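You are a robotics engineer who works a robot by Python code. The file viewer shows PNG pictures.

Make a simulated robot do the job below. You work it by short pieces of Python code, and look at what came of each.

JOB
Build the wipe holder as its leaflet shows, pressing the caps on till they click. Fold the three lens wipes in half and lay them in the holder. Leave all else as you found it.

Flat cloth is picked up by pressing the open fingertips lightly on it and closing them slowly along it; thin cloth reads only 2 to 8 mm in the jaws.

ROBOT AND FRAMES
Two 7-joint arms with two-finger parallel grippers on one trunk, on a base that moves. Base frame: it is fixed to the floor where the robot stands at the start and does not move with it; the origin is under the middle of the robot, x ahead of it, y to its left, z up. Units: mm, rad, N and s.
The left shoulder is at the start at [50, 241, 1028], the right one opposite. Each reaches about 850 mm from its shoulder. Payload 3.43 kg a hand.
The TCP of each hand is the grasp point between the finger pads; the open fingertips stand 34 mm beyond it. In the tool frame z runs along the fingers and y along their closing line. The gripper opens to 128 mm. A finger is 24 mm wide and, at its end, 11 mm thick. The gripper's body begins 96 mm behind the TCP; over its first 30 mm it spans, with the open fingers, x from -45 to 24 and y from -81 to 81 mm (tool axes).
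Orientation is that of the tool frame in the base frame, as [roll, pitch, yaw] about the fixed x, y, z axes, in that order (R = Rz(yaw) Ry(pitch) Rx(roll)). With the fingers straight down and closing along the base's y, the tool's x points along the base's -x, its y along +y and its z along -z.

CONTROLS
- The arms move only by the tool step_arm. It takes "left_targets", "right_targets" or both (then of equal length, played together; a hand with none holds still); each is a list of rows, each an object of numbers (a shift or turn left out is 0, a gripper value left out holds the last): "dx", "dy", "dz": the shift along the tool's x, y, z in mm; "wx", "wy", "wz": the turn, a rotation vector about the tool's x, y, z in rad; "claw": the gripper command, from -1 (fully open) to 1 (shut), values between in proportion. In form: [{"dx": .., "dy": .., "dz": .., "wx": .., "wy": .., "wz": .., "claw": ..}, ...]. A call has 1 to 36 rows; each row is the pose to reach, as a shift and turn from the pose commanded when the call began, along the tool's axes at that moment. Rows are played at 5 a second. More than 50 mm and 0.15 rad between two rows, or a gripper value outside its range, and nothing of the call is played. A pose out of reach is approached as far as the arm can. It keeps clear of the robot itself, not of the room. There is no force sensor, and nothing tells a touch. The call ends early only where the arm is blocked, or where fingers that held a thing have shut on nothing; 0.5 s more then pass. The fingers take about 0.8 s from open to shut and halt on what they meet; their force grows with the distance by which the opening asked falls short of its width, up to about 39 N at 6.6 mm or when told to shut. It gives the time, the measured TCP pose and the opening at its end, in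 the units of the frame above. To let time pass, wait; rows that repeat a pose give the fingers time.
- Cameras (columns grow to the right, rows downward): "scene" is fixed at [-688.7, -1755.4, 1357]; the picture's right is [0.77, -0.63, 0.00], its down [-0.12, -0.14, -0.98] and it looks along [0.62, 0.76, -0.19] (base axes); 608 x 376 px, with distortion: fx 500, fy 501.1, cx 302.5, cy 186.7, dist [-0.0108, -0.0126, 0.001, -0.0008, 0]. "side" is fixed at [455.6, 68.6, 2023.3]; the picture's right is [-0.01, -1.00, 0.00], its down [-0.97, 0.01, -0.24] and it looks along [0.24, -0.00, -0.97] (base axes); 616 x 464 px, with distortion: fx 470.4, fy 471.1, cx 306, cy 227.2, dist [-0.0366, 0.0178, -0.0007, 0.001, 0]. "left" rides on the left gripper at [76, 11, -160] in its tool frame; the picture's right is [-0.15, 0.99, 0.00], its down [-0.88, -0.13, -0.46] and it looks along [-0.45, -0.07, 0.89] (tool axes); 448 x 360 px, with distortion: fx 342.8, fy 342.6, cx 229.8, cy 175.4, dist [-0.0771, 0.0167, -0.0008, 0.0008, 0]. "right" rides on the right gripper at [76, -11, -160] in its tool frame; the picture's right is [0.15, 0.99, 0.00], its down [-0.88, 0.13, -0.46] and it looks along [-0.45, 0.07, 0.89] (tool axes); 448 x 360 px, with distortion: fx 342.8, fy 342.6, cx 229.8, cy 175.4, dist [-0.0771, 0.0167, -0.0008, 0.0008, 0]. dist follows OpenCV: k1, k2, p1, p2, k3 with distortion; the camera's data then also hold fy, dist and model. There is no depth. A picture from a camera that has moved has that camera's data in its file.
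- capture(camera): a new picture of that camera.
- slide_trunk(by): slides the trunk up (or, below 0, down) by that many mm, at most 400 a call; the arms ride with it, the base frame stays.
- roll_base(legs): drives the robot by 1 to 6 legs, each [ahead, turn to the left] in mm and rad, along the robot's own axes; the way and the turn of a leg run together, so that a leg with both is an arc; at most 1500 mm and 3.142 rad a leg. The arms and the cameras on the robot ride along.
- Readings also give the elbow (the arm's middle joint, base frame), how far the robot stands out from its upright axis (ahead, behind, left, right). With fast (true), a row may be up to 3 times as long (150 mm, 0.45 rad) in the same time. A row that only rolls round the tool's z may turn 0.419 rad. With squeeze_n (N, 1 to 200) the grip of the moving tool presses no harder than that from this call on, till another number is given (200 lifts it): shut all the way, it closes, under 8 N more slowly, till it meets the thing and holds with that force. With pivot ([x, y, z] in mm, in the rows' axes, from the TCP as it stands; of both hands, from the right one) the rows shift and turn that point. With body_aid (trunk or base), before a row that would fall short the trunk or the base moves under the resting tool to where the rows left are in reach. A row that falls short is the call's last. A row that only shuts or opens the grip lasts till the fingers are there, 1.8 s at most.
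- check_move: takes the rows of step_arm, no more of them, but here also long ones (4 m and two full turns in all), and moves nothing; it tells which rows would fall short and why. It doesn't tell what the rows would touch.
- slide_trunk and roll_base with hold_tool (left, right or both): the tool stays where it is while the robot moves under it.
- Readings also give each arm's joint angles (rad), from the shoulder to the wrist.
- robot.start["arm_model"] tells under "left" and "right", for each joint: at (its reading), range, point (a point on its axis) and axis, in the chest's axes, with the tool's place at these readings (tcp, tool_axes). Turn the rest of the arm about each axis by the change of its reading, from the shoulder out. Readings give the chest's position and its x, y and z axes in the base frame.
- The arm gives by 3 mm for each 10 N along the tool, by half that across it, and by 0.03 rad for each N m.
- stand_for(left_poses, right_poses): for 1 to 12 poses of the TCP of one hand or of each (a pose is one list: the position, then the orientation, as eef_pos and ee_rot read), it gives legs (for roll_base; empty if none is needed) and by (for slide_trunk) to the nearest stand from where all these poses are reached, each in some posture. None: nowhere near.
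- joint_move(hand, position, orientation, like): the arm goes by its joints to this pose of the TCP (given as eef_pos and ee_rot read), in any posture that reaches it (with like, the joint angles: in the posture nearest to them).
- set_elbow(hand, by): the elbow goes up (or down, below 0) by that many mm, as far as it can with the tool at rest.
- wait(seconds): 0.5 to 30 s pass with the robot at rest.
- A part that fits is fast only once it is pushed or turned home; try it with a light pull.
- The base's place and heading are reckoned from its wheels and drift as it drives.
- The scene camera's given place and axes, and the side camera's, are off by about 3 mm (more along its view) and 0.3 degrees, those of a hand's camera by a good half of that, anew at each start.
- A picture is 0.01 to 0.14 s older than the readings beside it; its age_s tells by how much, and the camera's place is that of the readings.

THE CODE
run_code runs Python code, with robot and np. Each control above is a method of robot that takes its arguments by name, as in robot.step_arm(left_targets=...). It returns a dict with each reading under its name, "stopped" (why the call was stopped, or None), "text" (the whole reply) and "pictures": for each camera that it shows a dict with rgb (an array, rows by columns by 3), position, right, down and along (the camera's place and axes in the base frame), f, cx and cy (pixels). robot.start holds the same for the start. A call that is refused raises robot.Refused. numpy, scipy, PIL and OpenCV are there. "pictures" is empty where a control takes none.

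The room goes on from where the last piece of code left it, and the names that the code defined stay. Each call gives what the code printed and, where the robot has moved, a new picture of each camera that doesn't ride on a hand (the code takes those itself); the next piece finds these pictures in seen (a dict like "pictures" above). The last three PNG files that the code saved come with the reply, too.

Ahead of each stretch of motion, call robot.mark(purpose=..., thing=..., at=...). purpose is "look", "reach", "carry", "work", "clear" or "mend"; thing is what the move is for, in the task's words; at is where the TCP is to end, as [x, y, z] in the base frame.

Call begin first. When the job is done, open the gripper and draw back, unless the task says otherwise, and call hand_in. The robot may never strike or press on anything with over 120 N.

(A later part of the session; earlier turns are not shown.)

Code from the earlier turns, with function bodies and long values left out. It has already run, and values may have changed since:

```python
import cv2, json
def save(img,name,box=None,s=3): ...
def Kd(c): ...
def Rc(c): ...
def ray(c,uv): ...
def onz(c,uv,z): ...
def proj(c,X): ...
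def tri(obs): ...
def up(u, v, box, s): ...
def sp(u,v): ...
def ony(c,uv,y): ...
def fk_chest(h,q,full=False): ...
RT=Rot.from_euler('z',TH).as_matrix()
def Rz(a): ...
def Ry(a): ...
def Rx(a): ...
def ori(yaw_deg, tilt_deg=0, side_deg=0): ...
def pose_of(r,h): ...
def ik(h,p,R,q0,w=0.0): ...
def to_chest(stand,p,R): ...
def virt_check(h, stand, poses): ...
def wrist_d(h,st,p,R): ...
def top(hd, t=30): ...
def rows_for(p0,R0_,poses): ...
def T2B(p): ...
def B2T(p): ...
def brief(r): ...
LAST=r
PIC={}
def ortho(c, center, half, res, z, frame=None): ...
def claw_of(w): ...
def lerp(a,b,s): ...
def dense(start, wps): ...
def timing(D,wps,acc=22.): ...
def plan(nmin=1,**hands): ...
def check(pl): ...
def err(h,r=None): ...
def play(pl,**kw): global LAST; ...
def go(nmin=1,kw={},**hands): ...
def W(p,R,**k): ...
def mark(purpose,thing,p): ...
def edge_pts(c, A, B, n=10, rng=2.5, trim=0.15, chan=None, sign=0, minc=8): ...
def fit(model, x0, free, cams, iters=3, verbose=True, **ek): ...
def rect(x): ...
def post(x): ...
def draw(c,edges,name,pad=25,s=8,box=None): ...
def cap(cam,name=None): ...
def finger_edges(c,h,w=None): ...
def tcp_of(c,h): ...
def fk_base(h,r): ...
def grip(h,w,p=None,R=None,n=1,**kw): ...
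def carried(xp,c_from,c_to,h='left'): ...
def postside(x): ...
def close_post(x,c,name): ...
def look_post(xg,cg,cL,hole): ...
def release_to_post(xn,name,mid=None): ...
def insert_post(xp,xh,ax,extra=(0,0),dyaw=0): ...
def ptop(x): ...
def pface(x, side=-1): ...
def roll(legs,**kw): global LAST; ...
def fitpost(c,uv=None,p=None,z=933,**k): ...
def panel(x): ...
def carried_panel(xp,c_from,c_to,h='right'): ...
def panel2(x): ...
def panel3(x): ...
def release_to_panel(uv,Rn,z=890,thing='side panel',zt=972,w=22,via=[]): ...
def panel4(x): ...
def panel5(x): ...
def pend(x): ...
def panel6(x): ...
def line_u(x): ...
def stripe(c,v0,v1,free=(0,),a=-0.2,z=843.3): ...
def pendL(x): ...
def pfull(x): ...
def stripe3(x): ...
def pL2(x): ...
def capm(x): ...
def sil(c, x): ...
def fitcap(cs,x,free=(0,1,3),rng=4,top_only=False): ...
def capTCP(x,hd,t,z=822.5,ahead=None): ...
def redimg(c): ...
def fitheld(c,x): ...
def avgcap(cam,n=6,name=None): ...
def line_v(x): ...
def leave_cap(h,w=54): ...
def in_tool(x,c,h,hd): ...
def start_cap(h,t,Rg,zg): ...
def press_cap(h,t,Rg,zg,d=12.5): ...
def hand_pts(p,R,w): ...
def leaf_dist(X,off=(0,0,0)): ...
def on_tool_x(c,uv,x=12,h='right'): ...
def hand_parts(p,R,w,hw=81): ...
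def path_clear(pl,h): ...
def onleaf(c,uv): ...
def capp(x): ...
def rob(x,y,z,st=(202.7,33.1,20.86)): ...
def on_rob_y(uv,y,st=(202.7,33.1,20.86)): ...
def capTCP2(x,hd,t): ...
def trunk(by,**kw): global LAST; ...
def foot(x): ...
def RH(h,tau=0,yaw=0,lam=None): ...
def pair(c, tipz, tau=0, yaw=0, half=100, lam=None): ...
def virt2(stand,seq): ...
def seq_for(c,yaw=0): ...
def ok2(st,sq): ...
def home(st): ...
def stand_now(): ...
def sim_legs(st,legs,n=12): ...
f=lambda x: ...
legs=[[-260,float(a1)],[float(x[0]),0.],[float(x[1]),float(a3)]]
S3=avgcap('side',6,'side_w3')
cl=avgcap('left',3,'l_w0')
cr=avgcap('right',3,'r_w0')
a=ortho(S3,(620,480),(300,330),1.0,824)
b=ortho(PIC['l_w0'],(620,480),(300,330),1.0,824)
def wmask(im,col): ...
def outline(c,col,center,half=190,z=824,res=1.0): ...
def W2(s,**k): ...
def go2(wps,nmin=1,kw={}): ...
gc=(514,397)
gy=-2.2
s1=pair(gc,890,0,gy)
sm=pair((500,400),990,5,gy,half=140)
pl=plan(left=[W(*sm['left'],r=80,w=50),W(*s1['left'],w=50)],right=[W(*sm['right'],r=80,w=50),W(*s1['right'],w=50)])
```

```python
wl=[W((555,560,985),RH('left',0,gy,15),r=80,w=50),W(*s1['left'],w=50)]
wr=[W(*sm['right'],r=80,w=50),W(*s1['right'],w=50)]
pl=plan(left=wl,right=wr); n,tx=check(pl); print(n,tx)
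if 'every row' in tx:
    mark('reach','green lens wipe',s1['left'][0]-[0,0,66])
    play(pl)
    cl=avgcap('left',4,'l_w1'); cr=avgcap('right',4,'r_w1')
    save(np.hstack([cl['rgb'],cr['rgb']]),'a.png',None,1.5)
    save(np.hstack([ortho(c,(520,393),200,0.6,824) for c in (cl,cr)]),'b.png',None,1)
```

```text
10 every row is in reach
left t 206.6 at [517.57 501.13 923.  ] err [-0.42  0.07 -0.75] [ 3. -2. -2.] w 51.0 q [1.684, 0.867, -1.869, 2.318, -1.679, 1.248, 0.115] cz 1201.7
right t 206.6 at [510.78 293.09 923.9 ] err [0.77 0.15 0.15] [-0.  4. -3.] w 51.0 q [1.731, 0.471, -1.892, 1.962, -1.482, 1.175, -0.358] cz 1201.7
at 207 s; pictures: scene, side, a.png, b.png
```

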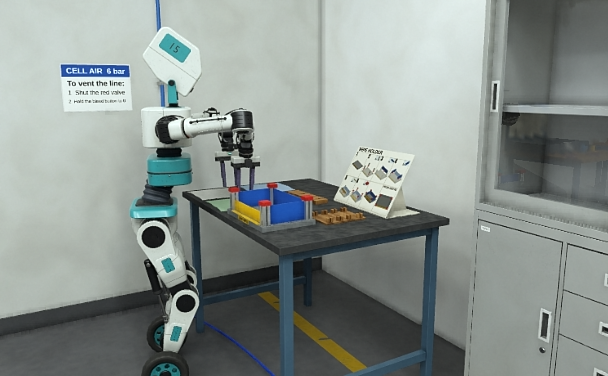

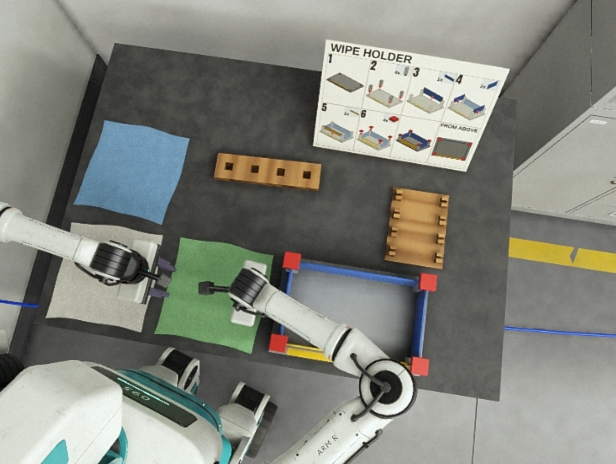

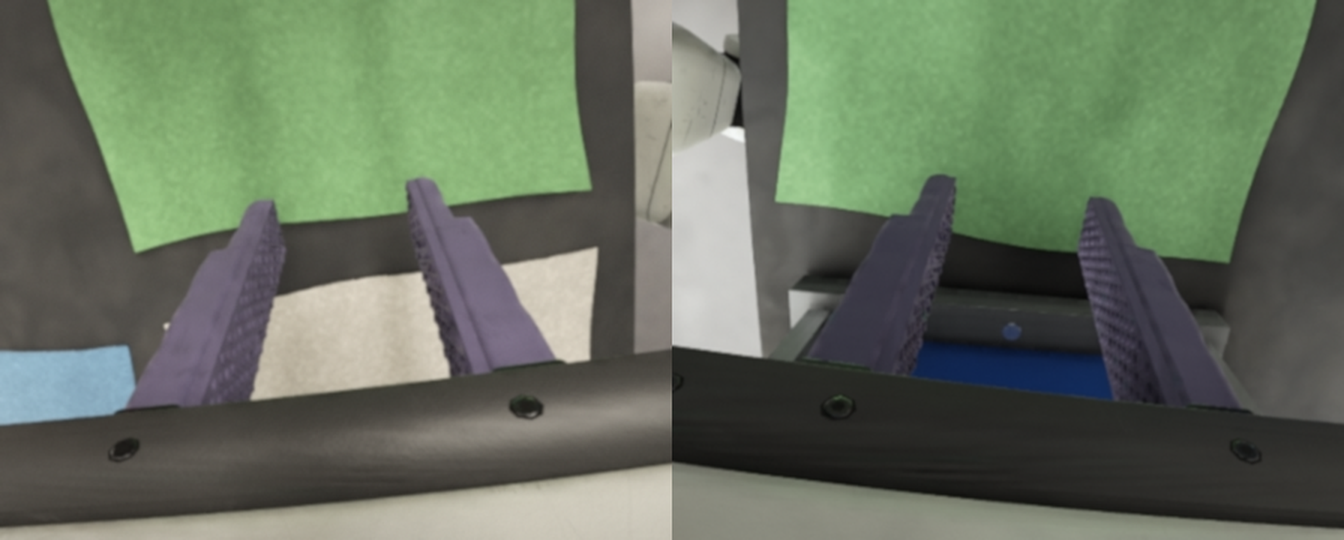

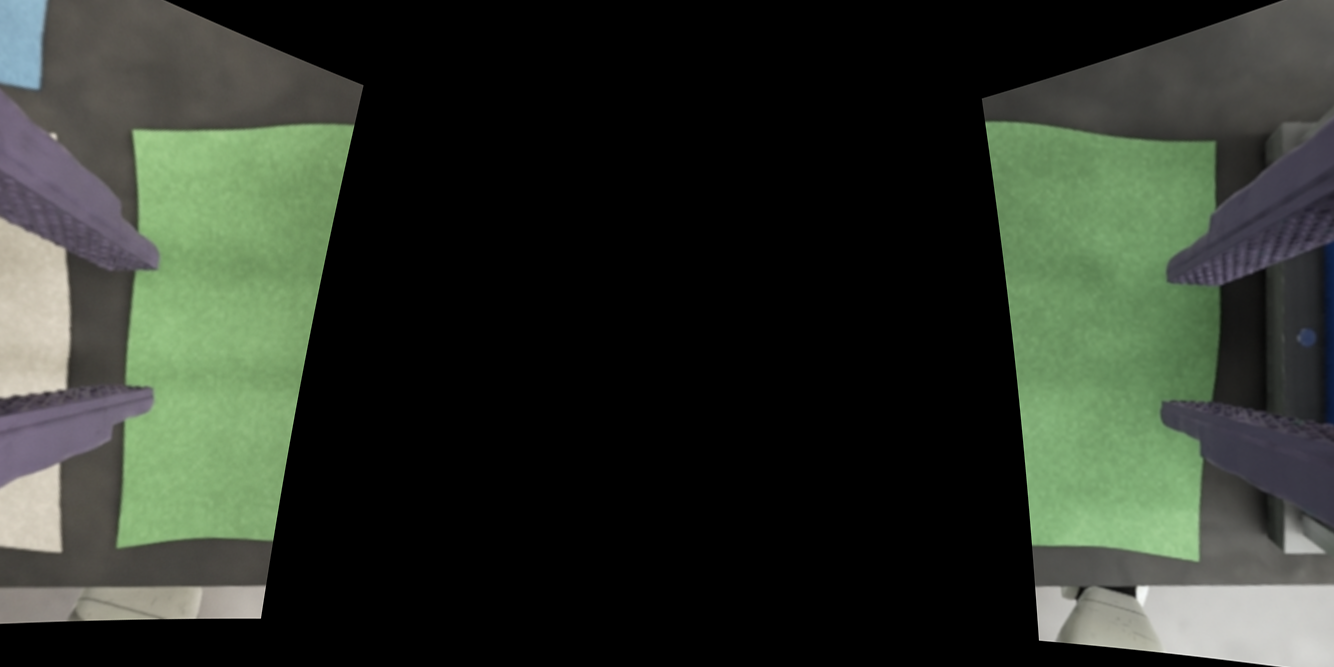

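```python
def tipz(h):
    p,R=pose_of(LAST,h); return B2T(p+34*R[:,2])
gc=(514.8,391.5); gy=-2.2
s2=pair(gc,832,0,gy); s3=pair(gc,823.2,0,gy)
mark('reach','green lens wipe',s3['left'][0])
go2([W2(s2,v=30),W2(s3,v=4)])
print(tipz('left'),tipz('right'))
def both(n=3):
    cl=avgcap('left',n); cr=avgcap('right',n); save(np.hstack([cl['rgb'],cr['rgb']]),'a.png',None,1.5); return cl,cr
cl,cr=both()
```

```text
left t 208.3 at [518.84 495.46 856.8 ] err [ 0.04 -0.1  -0.15] [ 0. -4. -1.] w 48.0 q [1.525, 0.815, -1.946, 2.239, -1.878, 1.154, 0.141] cz 1201.7
right t 208.3 at [511.04 287.35 857.3 ] err [ 0.23 -0.08  0.35] [-0.  2. -4.] w 51.0 q [1.604, 0.456, -1.974, 1.909, -1.628, 1.08, -0.354] cz 1201.7
[518.8  491.33 823.05] [511.16 291.49 823.55]
at 208 s; pictures: scene, side, a.png
```

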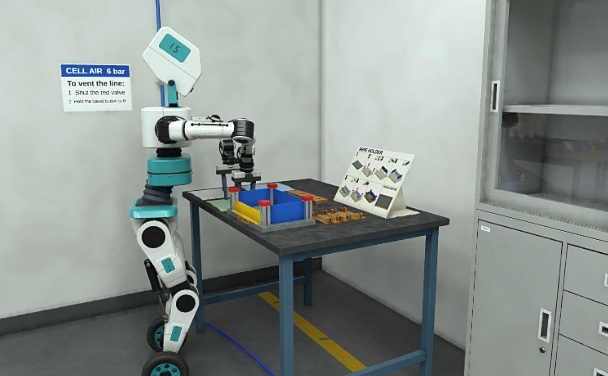

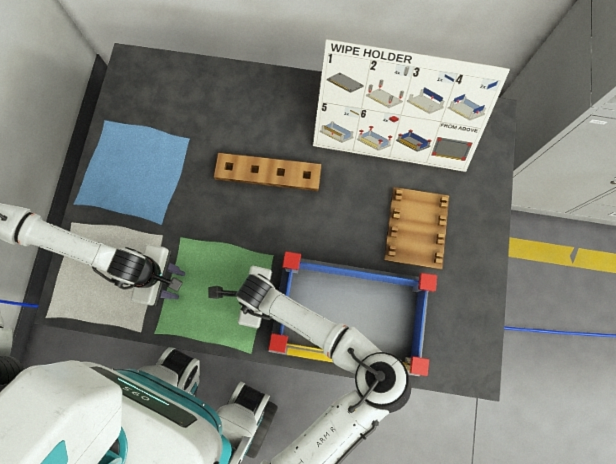

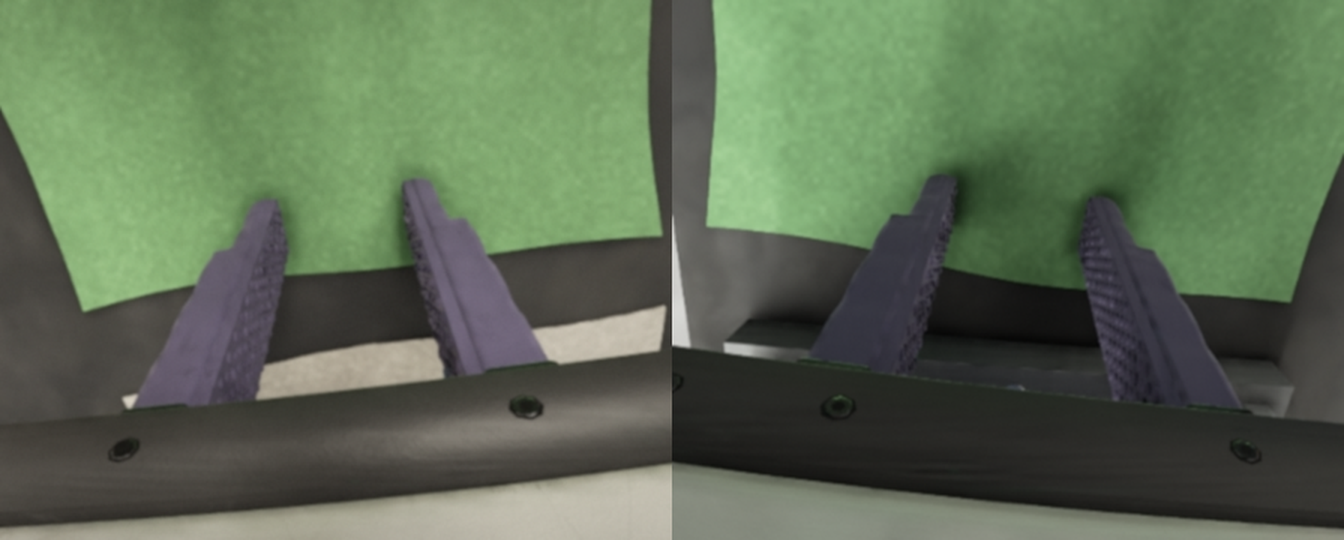

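```python
s3=pair(gc,821.2,0,gy)
play({h:[(T2B(s3[h][0]),RT@s3[h][1],None)] for h in s3})
print(tipz('left'),tipz('right'))
cl,cr=both()
```

```text
left t 208.9 at [518.84 495.46 856.4 ] err [ 0.04 -0.1   1.45] [ 2. -4. -3.] w 49.8 q [1.55, 0.808, -1.969, 2.239, -1.869, 1.14, 0.145] cz 1200.3
right t 208.9 at [511.04 287.35 856.9 ] err [ 0.23 -0.08  1.95] [-0. -0. -4.] w 51.0 q [1.606, 0.456, -1.972, 1.909, -1.627, 1.082, -0.354] cz 1200.3
[518.79 491.39 822.64] [511.22 291.48 823.15]
at 209 s; pictures: scene, side, a.png
```

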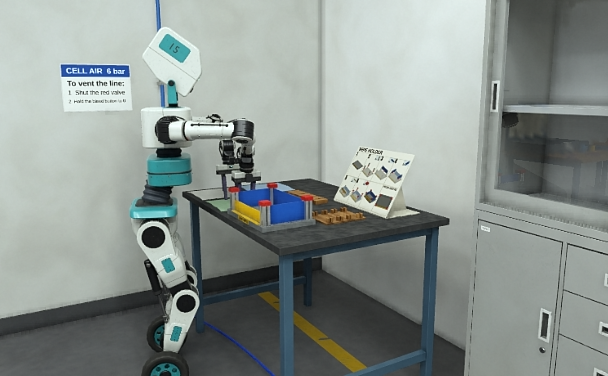

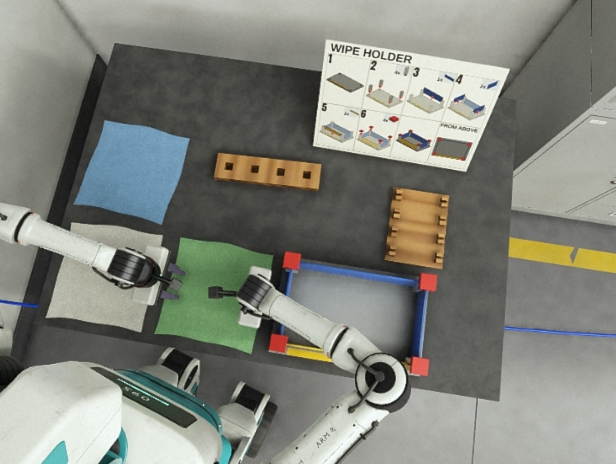

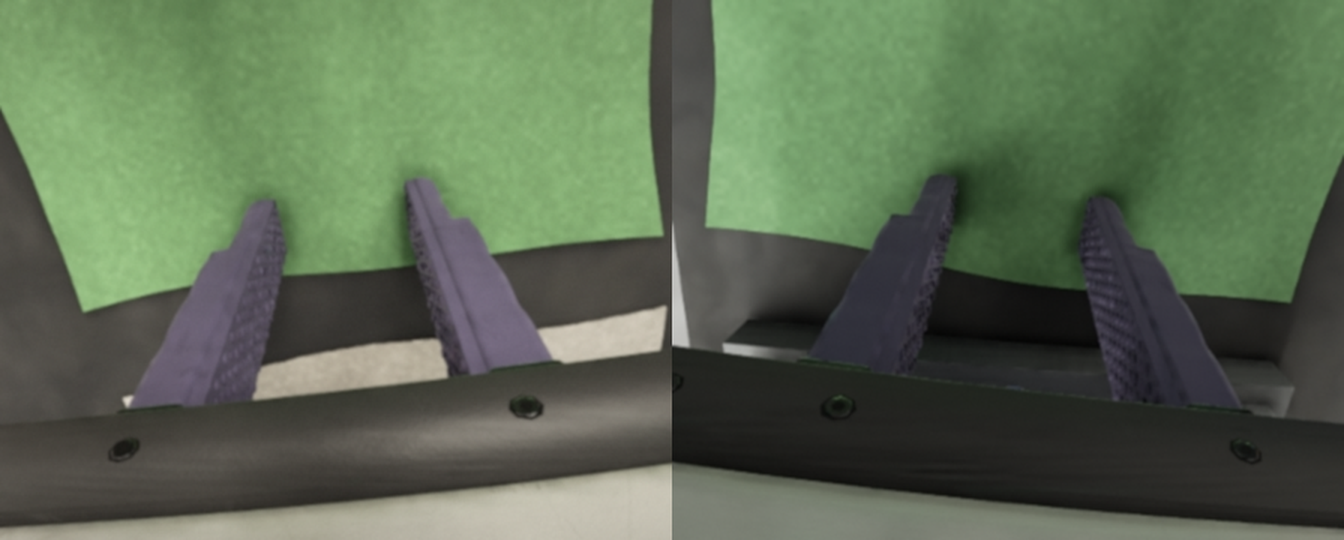

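```python
def close_slow(s,w0=50,n=8):
    ws=list(np.linspace(w0,0,n+1)[1:])+[0]
    return play({h:[(T2B(s[h][0]),RT@s[h][1],claw_of(w)) for w in ws] for h in s})
mark('work','green lens wipe',s3['left'][0])
close_slow(s3)
print(tipz('left'),tipz('right'))
cl,cr=both()
sd=avgcap('side',4); save(ortho(sd,(520,393),200,0.5,824),'b.png',None,1)
```

```text
left t 213.3 at [518.94 494.87 856.4 ] err [ 0.14 -0.69  1.45] [ 5.  1. -1.] w 2.3 q [1.548, 0.803, -1.965, 2.234, -1.861, 1.145, 0.143] cz 1200.3
right t 213.3 at [511.45 287.93 856.9 ] err [0.64 0.49 1.95] [-2. -1. -0.] w 2.3 q [1.606, 0.452, -1.972, 1.908, -1.628, 1.084, -0.354] cz 1200.3
[518.73 490.91 822.63] [511.66 291.99 823.14]
at 213 s; pictures: scene, side, a.png, b.png
```

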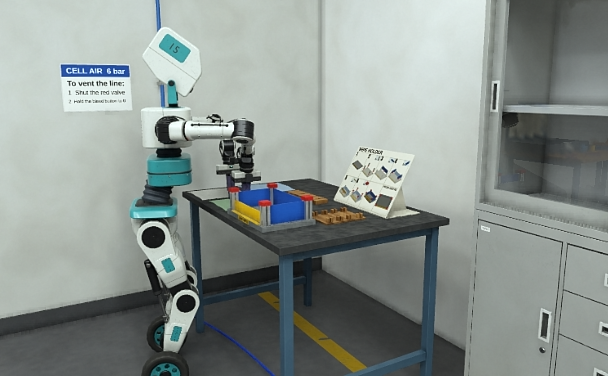

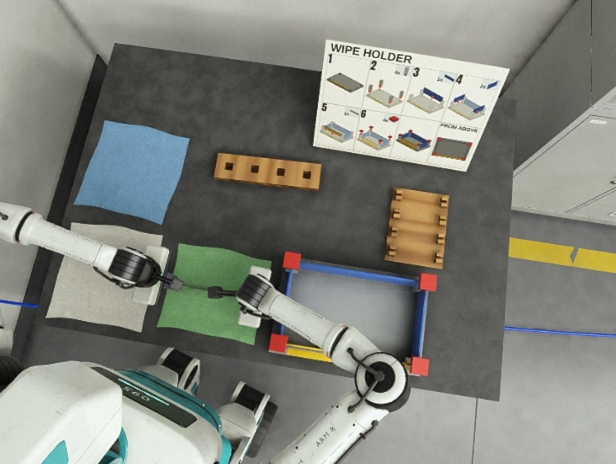

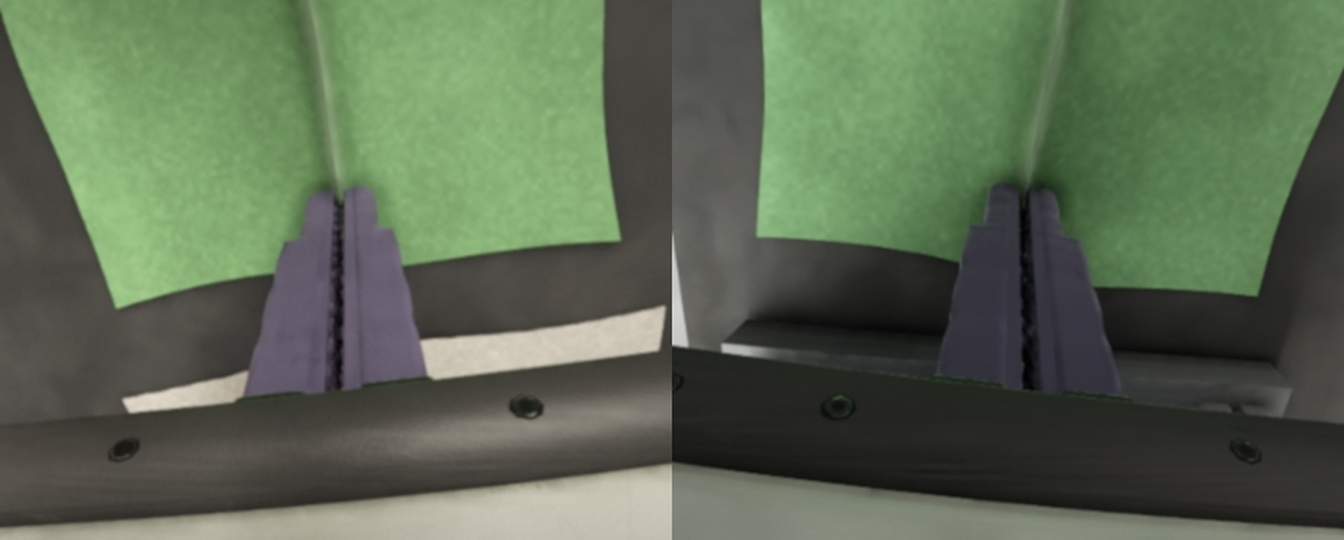

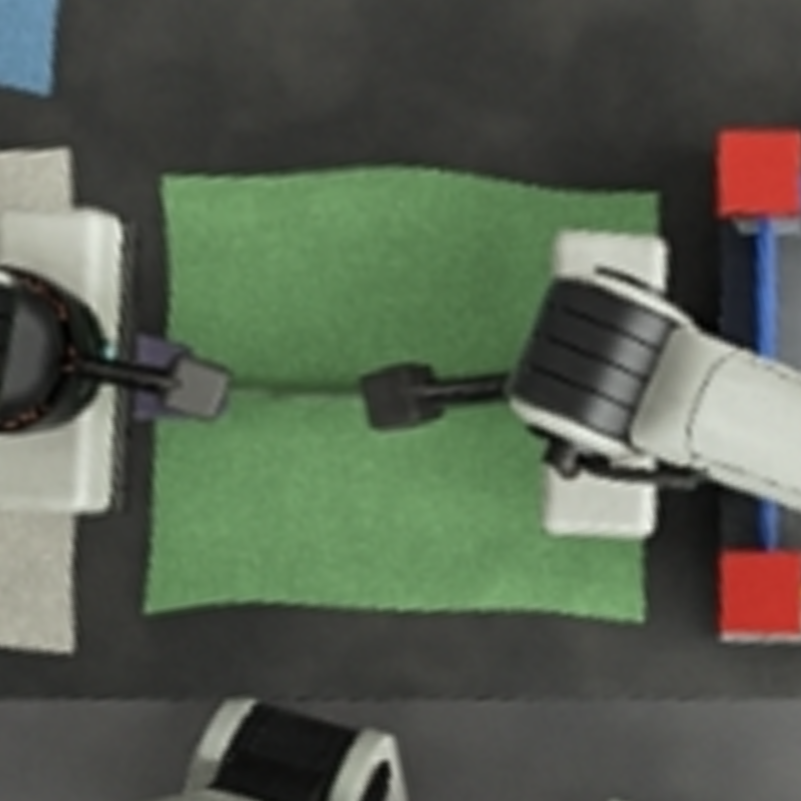

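```python
def edge_scan(c,col,v,z=823,u0=520,half=150):
    us=np.arange(u0-half,u0+half,0.25); X=np.stack([us,np.full_like(us,v),np.full_like(us,z)],1)@RT.T
    uv=proj(c,X).astype(np.float32); px=cv2.remap(np.asarray(c['rgb']),uv[None,:,0],uv[None,:,1],cv2.INTER_LINEAR)
    m=wmask(px,col)[0]; ref=np.percentile(m,70); on=m>ref*0.5
    # longest run, ignoring gaps under the fingers
    i=np.nonzero(on)[0]; return us[i[0]],us[i[-1]]
for h,c in (('left',cl),('right',cr)):
    tp=tipz(h); e=edge_scan(c,'green',tp[1]); print(h,tp,e,'near',tp[0]-e[0],'far',e[1]-tp[0])
save(np.hstack([ortho(c,(520,393),200,0.6,823) for c in (cl,cr)]),'b.png',None,1)
```

```text
left [518.73 490.91 822.63] (np.float64(412.75), np.float64(626.0)) near 105.97642781054606 far 107.27357218945394
right [511.66 291.99 823.14] (np.float64(407.25), np.float64(620.25)) near 104.40507486587467 far 108.59492513412533
at 213 s; pictures: b.png
```

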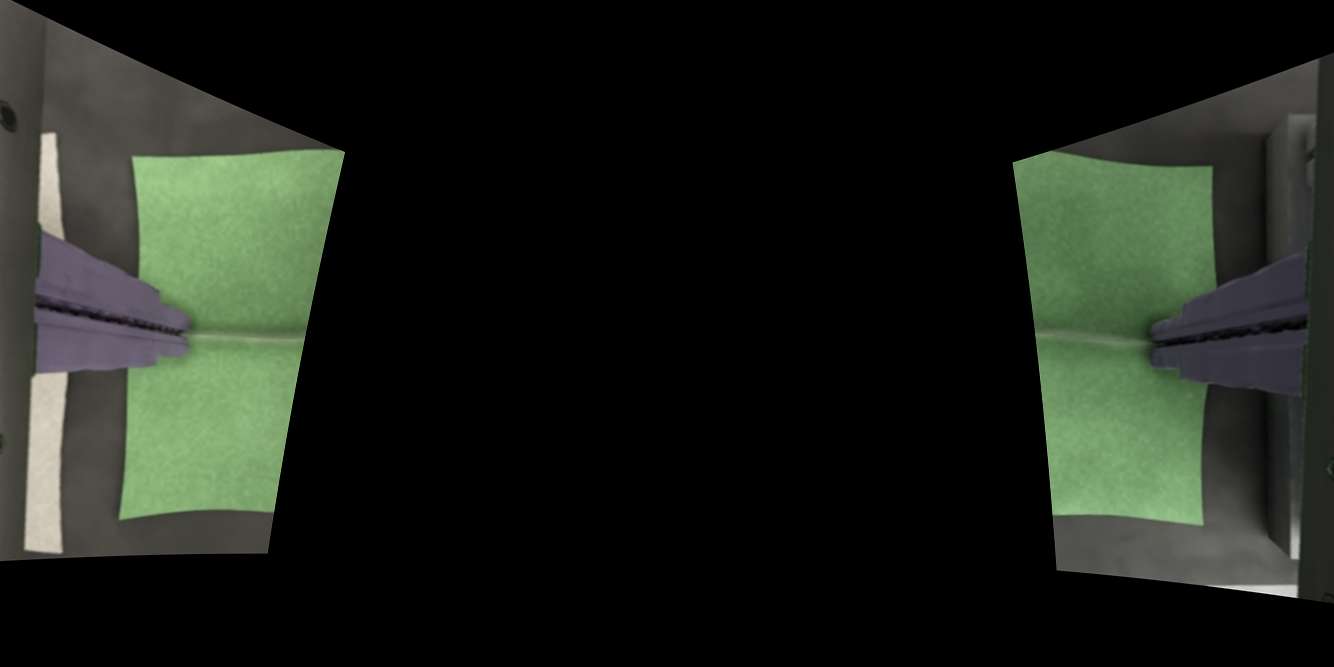

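```python
a=pair((522,388),945,3,gy); b=pair((575,330),1065,12,4)
pl=plan(left=[W(*a['left'],r=50,v=28),W(*b['left'],v=35)],right=[W(*a['right'],r=50,v=28),W(*b['right'],v=35)])
n,tx=check(pl); print(n,tx)
if 'every row' in tx:
    mark('work','green lens wipe',b['left'][0])
    play(pl)
    cl,cr=both()
    sc=avgcap('scene',4); save(sc['rgb'],'b.png',(170,90,330,250),6)
    sd=avgcap('side',4); save(sd['rgb'],'c.png',(100,180,340,380),4)
```

```text
10 every row is in reach
left t 215.9 at [ 560.75  432.98 1098.3 ] err [ 0.01 -0.42  0.29] [ 3. -1. -3.] w 2.3 q [2.037, 0.613, -1.616, 2.105, -1.363, 1.504, 0.246] cz 1200.8
right t 215.9 at [ 575.83  225.69 1098.2 ] err [0.56 0.07 0.19] [-2. -2.  0.] w 2.3 q [1.984, 0.648, -1.676, 1.831, -1.29, 1.398, -0.747] cz 1200.8
at 217 s; pictures: scene, side, a.png, b.png, c.png
```

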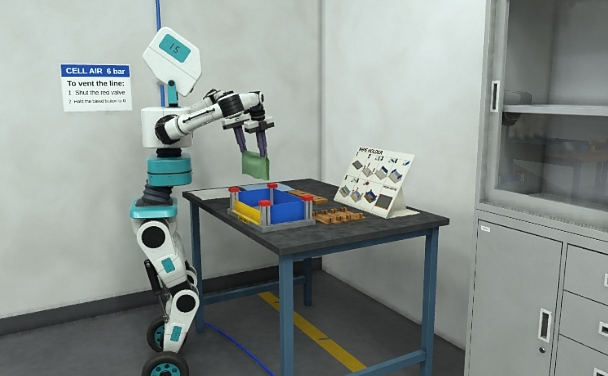

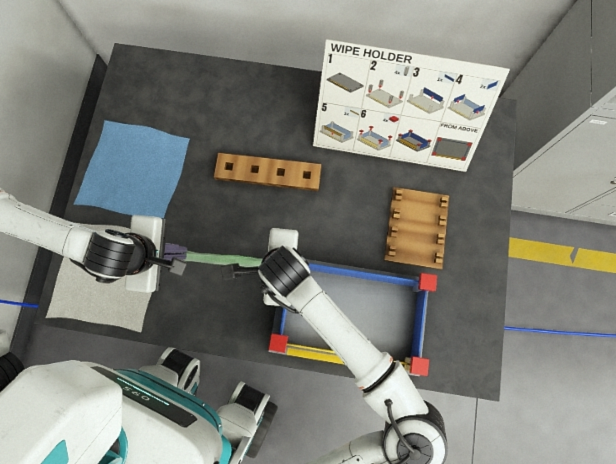

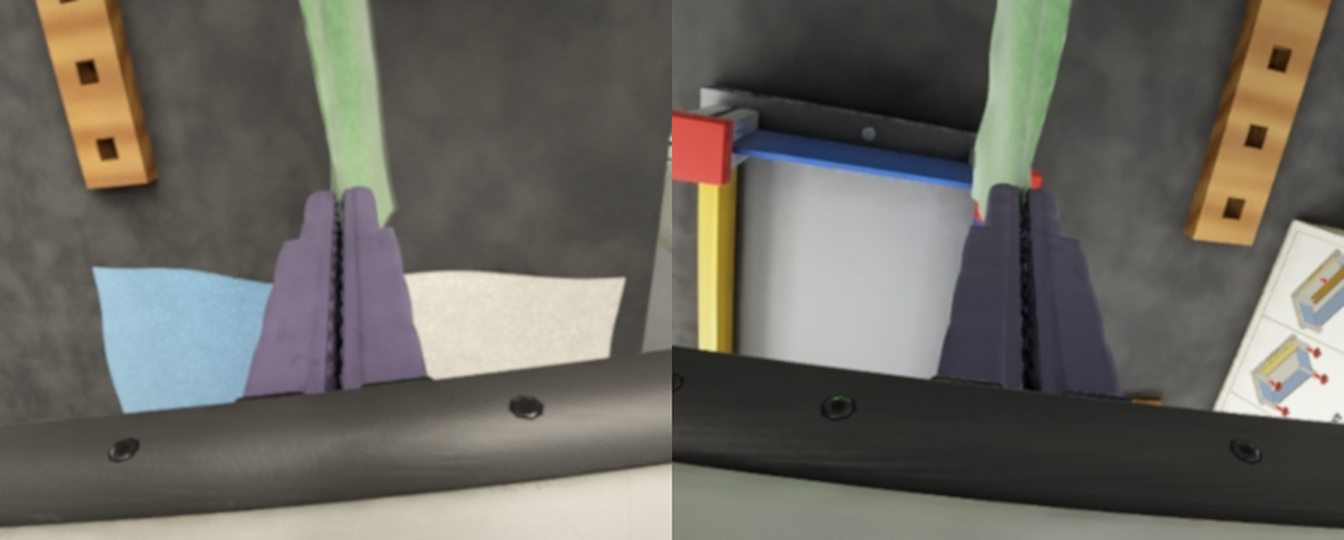

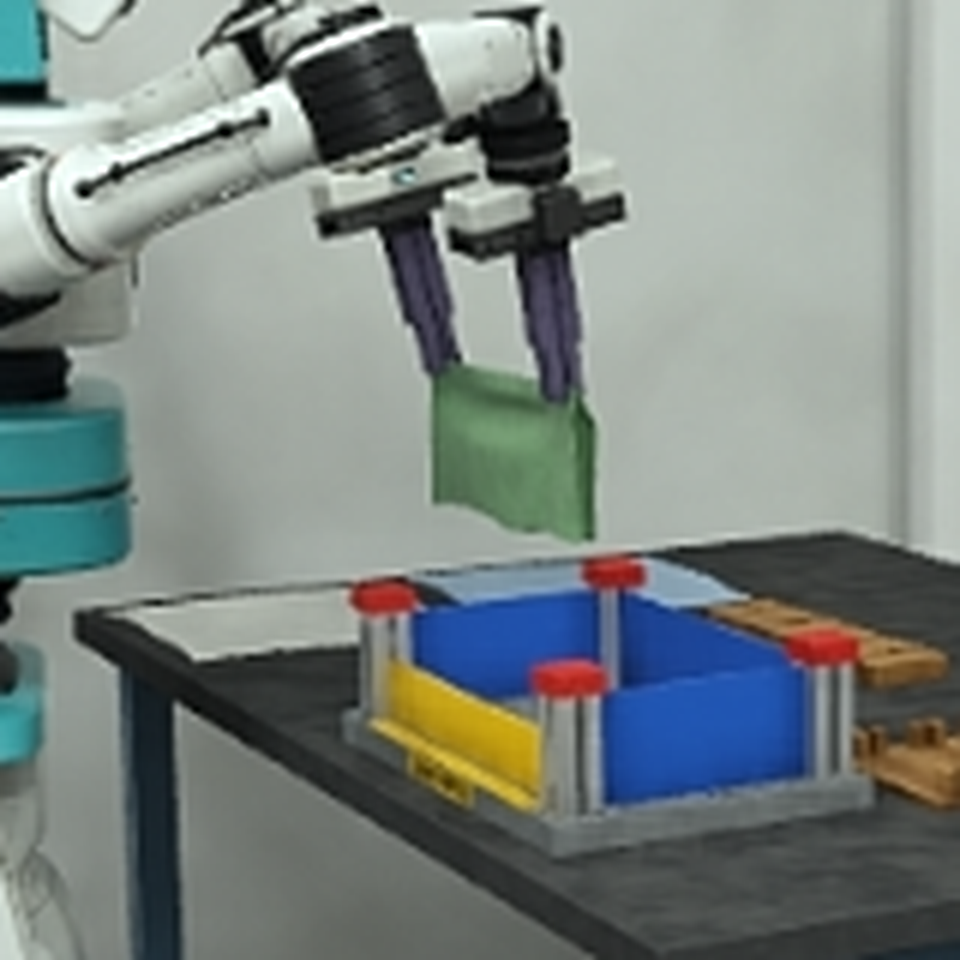

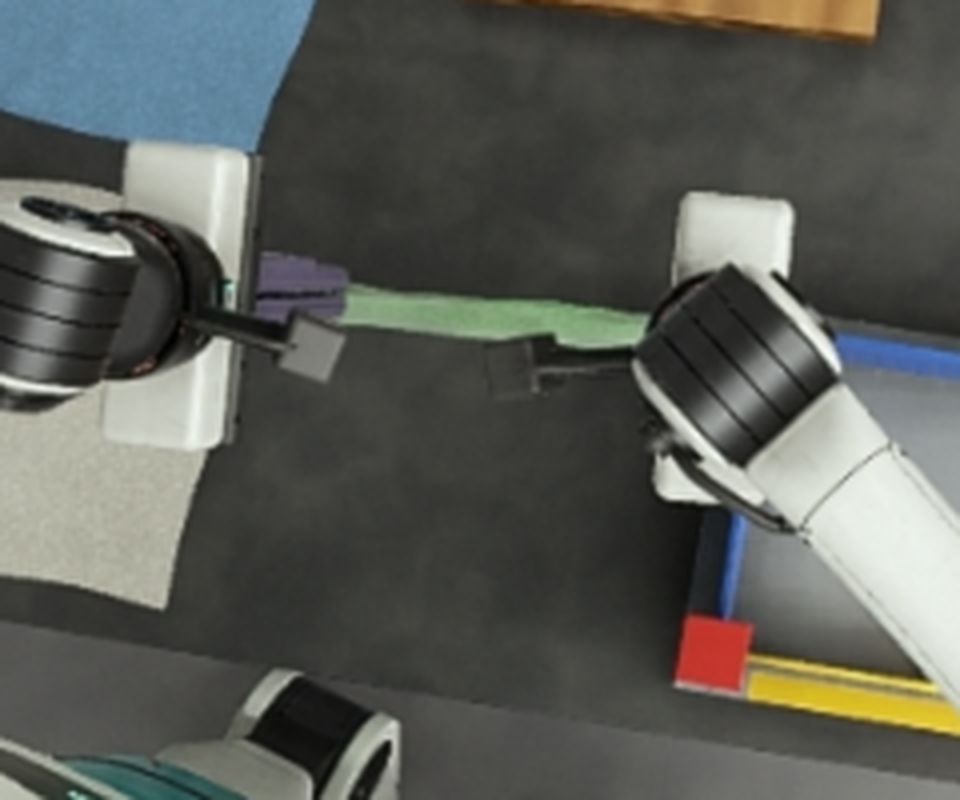

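```python
st=stand_now()
HOLD=[pair((585,44),1060,22),pair((588,44),950,25),pair((490,44),855,27),pair((455,44),960,27)]
for hd in (-26,-28,-30,-32,-34): print(hd, ok2((st[0],st[1],hd,1200),[home((st[0],st[1],hd))]+HOLD))
```

```text
-26 True
-28 True
-30 True
-32 True
-34 True
at 217 s; pictures: scene, side
```

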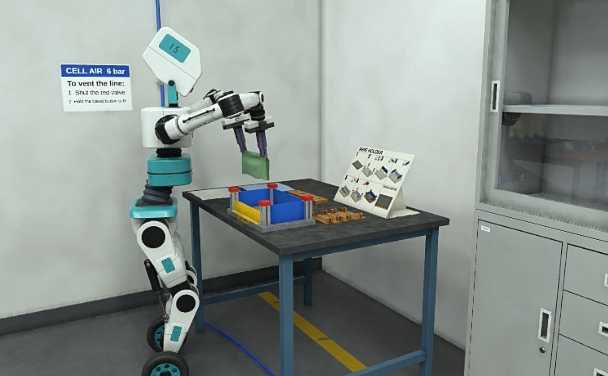

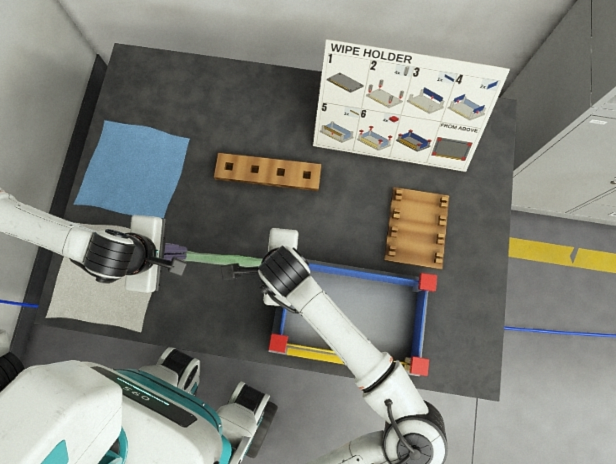

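```python
s=pair((580,45),1060,22)
mark('carry','green lens wipe',pair((490,45),855,27)['left'][0])
roll([[0,float(np.radians(-30-stand_now()[2]))]])
print(stand_now(),tipz('left'),tipz('right'))
go2([W2(s,v=35)])
cl,cr=both()
save(np.hstack([ortho(c,(520,44),220,0.66,939) for c in (cl,cr)]),'b.png',None,1)
sc=avgcap('scene',4); save(sc['rgb'],'c.png',(190,90,350,250),6)
```

```text
None [233.0, 412.2, -0.696] chest [ 162.52  445.24 1200.9 ] hd -30.304608524958176 L [ 544.84  332.72 1097.7 ] R [ 506.58  128.38 1097.8 ] [510.0, 280.0, 460.0, 470.0]
[ 162.52  445.24  -30.3  1200.9 ] [ 550.99  327.36 1064.69] [ 514.28  131.07 1064.79]
left t 221.5 at [ 567.54  149.34 1090.9 ] err [ 0.18  0.2  -0.39] [-2.  1. -1.] w 2.3 q [1.981, 0.0, -1.714, 1.431, -1.546, 1.511, 0.346] cz 1200.6
right t 221.5 at [ 567.78  -58.94 1091.2 ] err [ 0.42  0.21 -0.09] [-1.  1.  1.] w 2.3 q [1.833, 0.757, -1.649, 1.311, -1.299, 1.333, -1.574] cz 1200.6
at 222 s; pictures: scene, side, a.png, b.png, c.png
```

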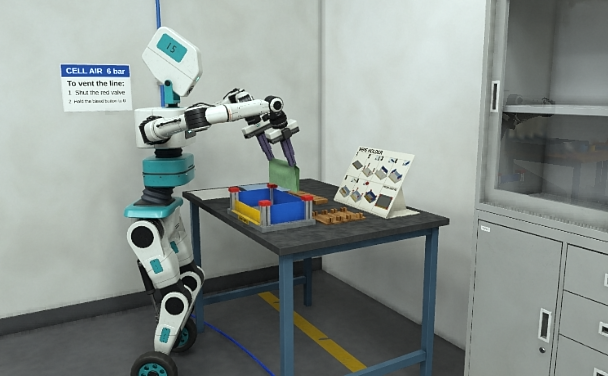

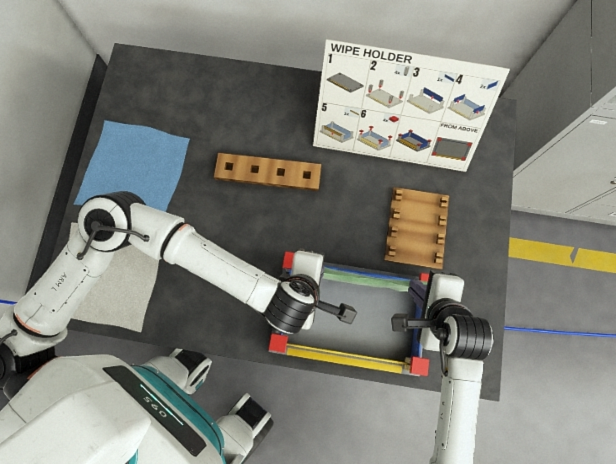

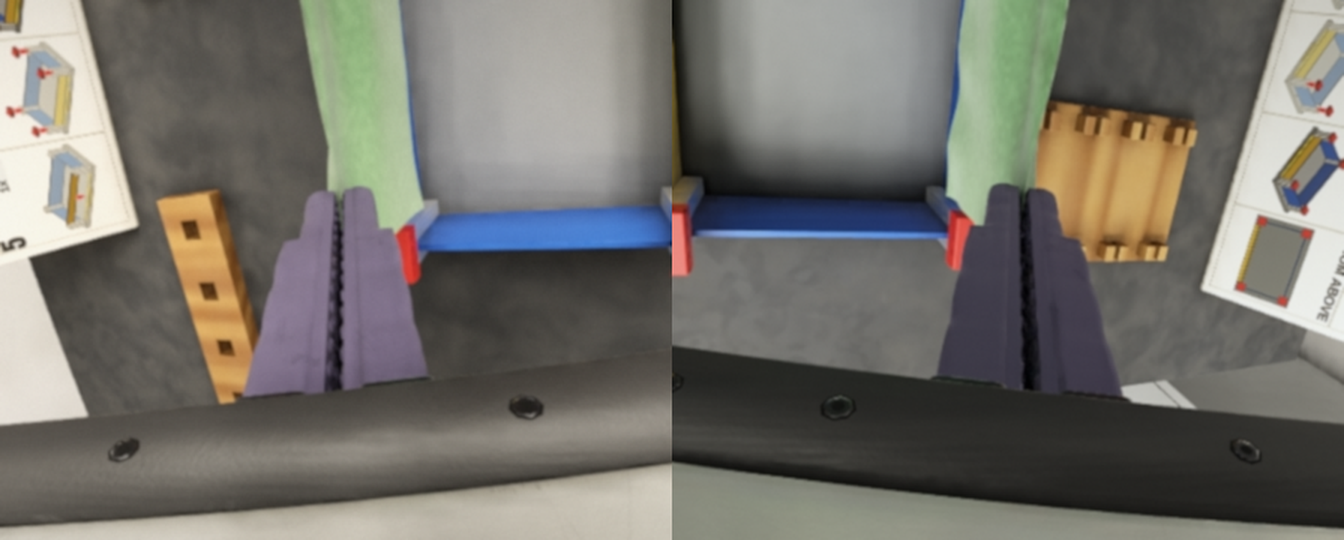

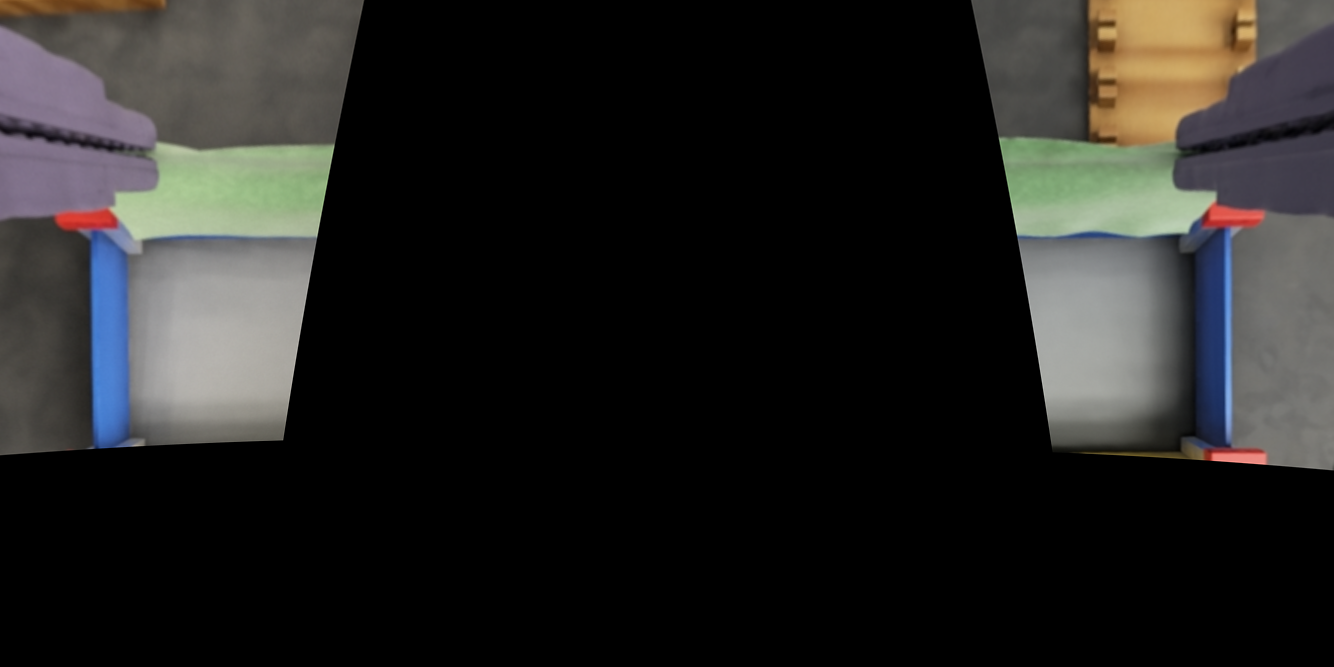

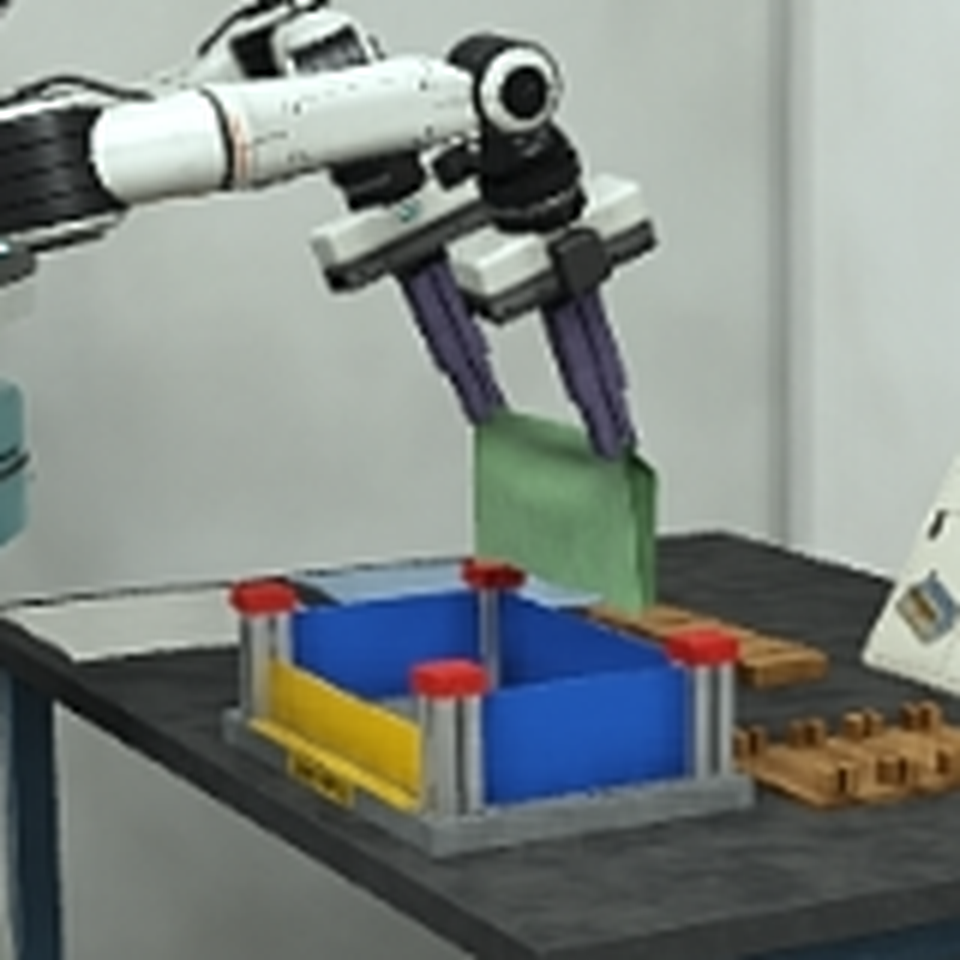

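```python
hv=48
wps=[W2(pair((584,hv),962,22),r=14,v=28),W2(pair((560,hv),932,23),r=10,v=18),W2(pair((484,hv),854.5,25),v=18)]
go2(wps)
print(tipz('left'),tipz('right'))
cl,cr=both()
sd=avgcap('side',4); save(ortho(sd,(520,44),200,0.5,846),'b.png',None,1)
sc=avgcap('scene',4); save(sc['rgb'],'c.png',(200,130,330,250),7)
```

```text
left t 225.0 at [469.11 152.06 886.7 ] err [-0.63 -0.08  1.62] [-1.  3.  1.] w 2.3 q [1.688, -0.25, -1.995, 1.566, -1.859, 1.342, 0.833] cz 1200.9
right t 225.0 at [469.4 -55.9 885.4] err [-0.34  0.24  0.32] [ 1.  7. -0.] w 2.3 q [1.499, 1.1, -1.806, 1.73, -1.553, 0.845, -1.529] cz 1200.9
[483.29 147.9  856.08] [483.46 -51.73 854.73]
at 225 s; pictures: scene, side, a.png, b.png, c.png
```

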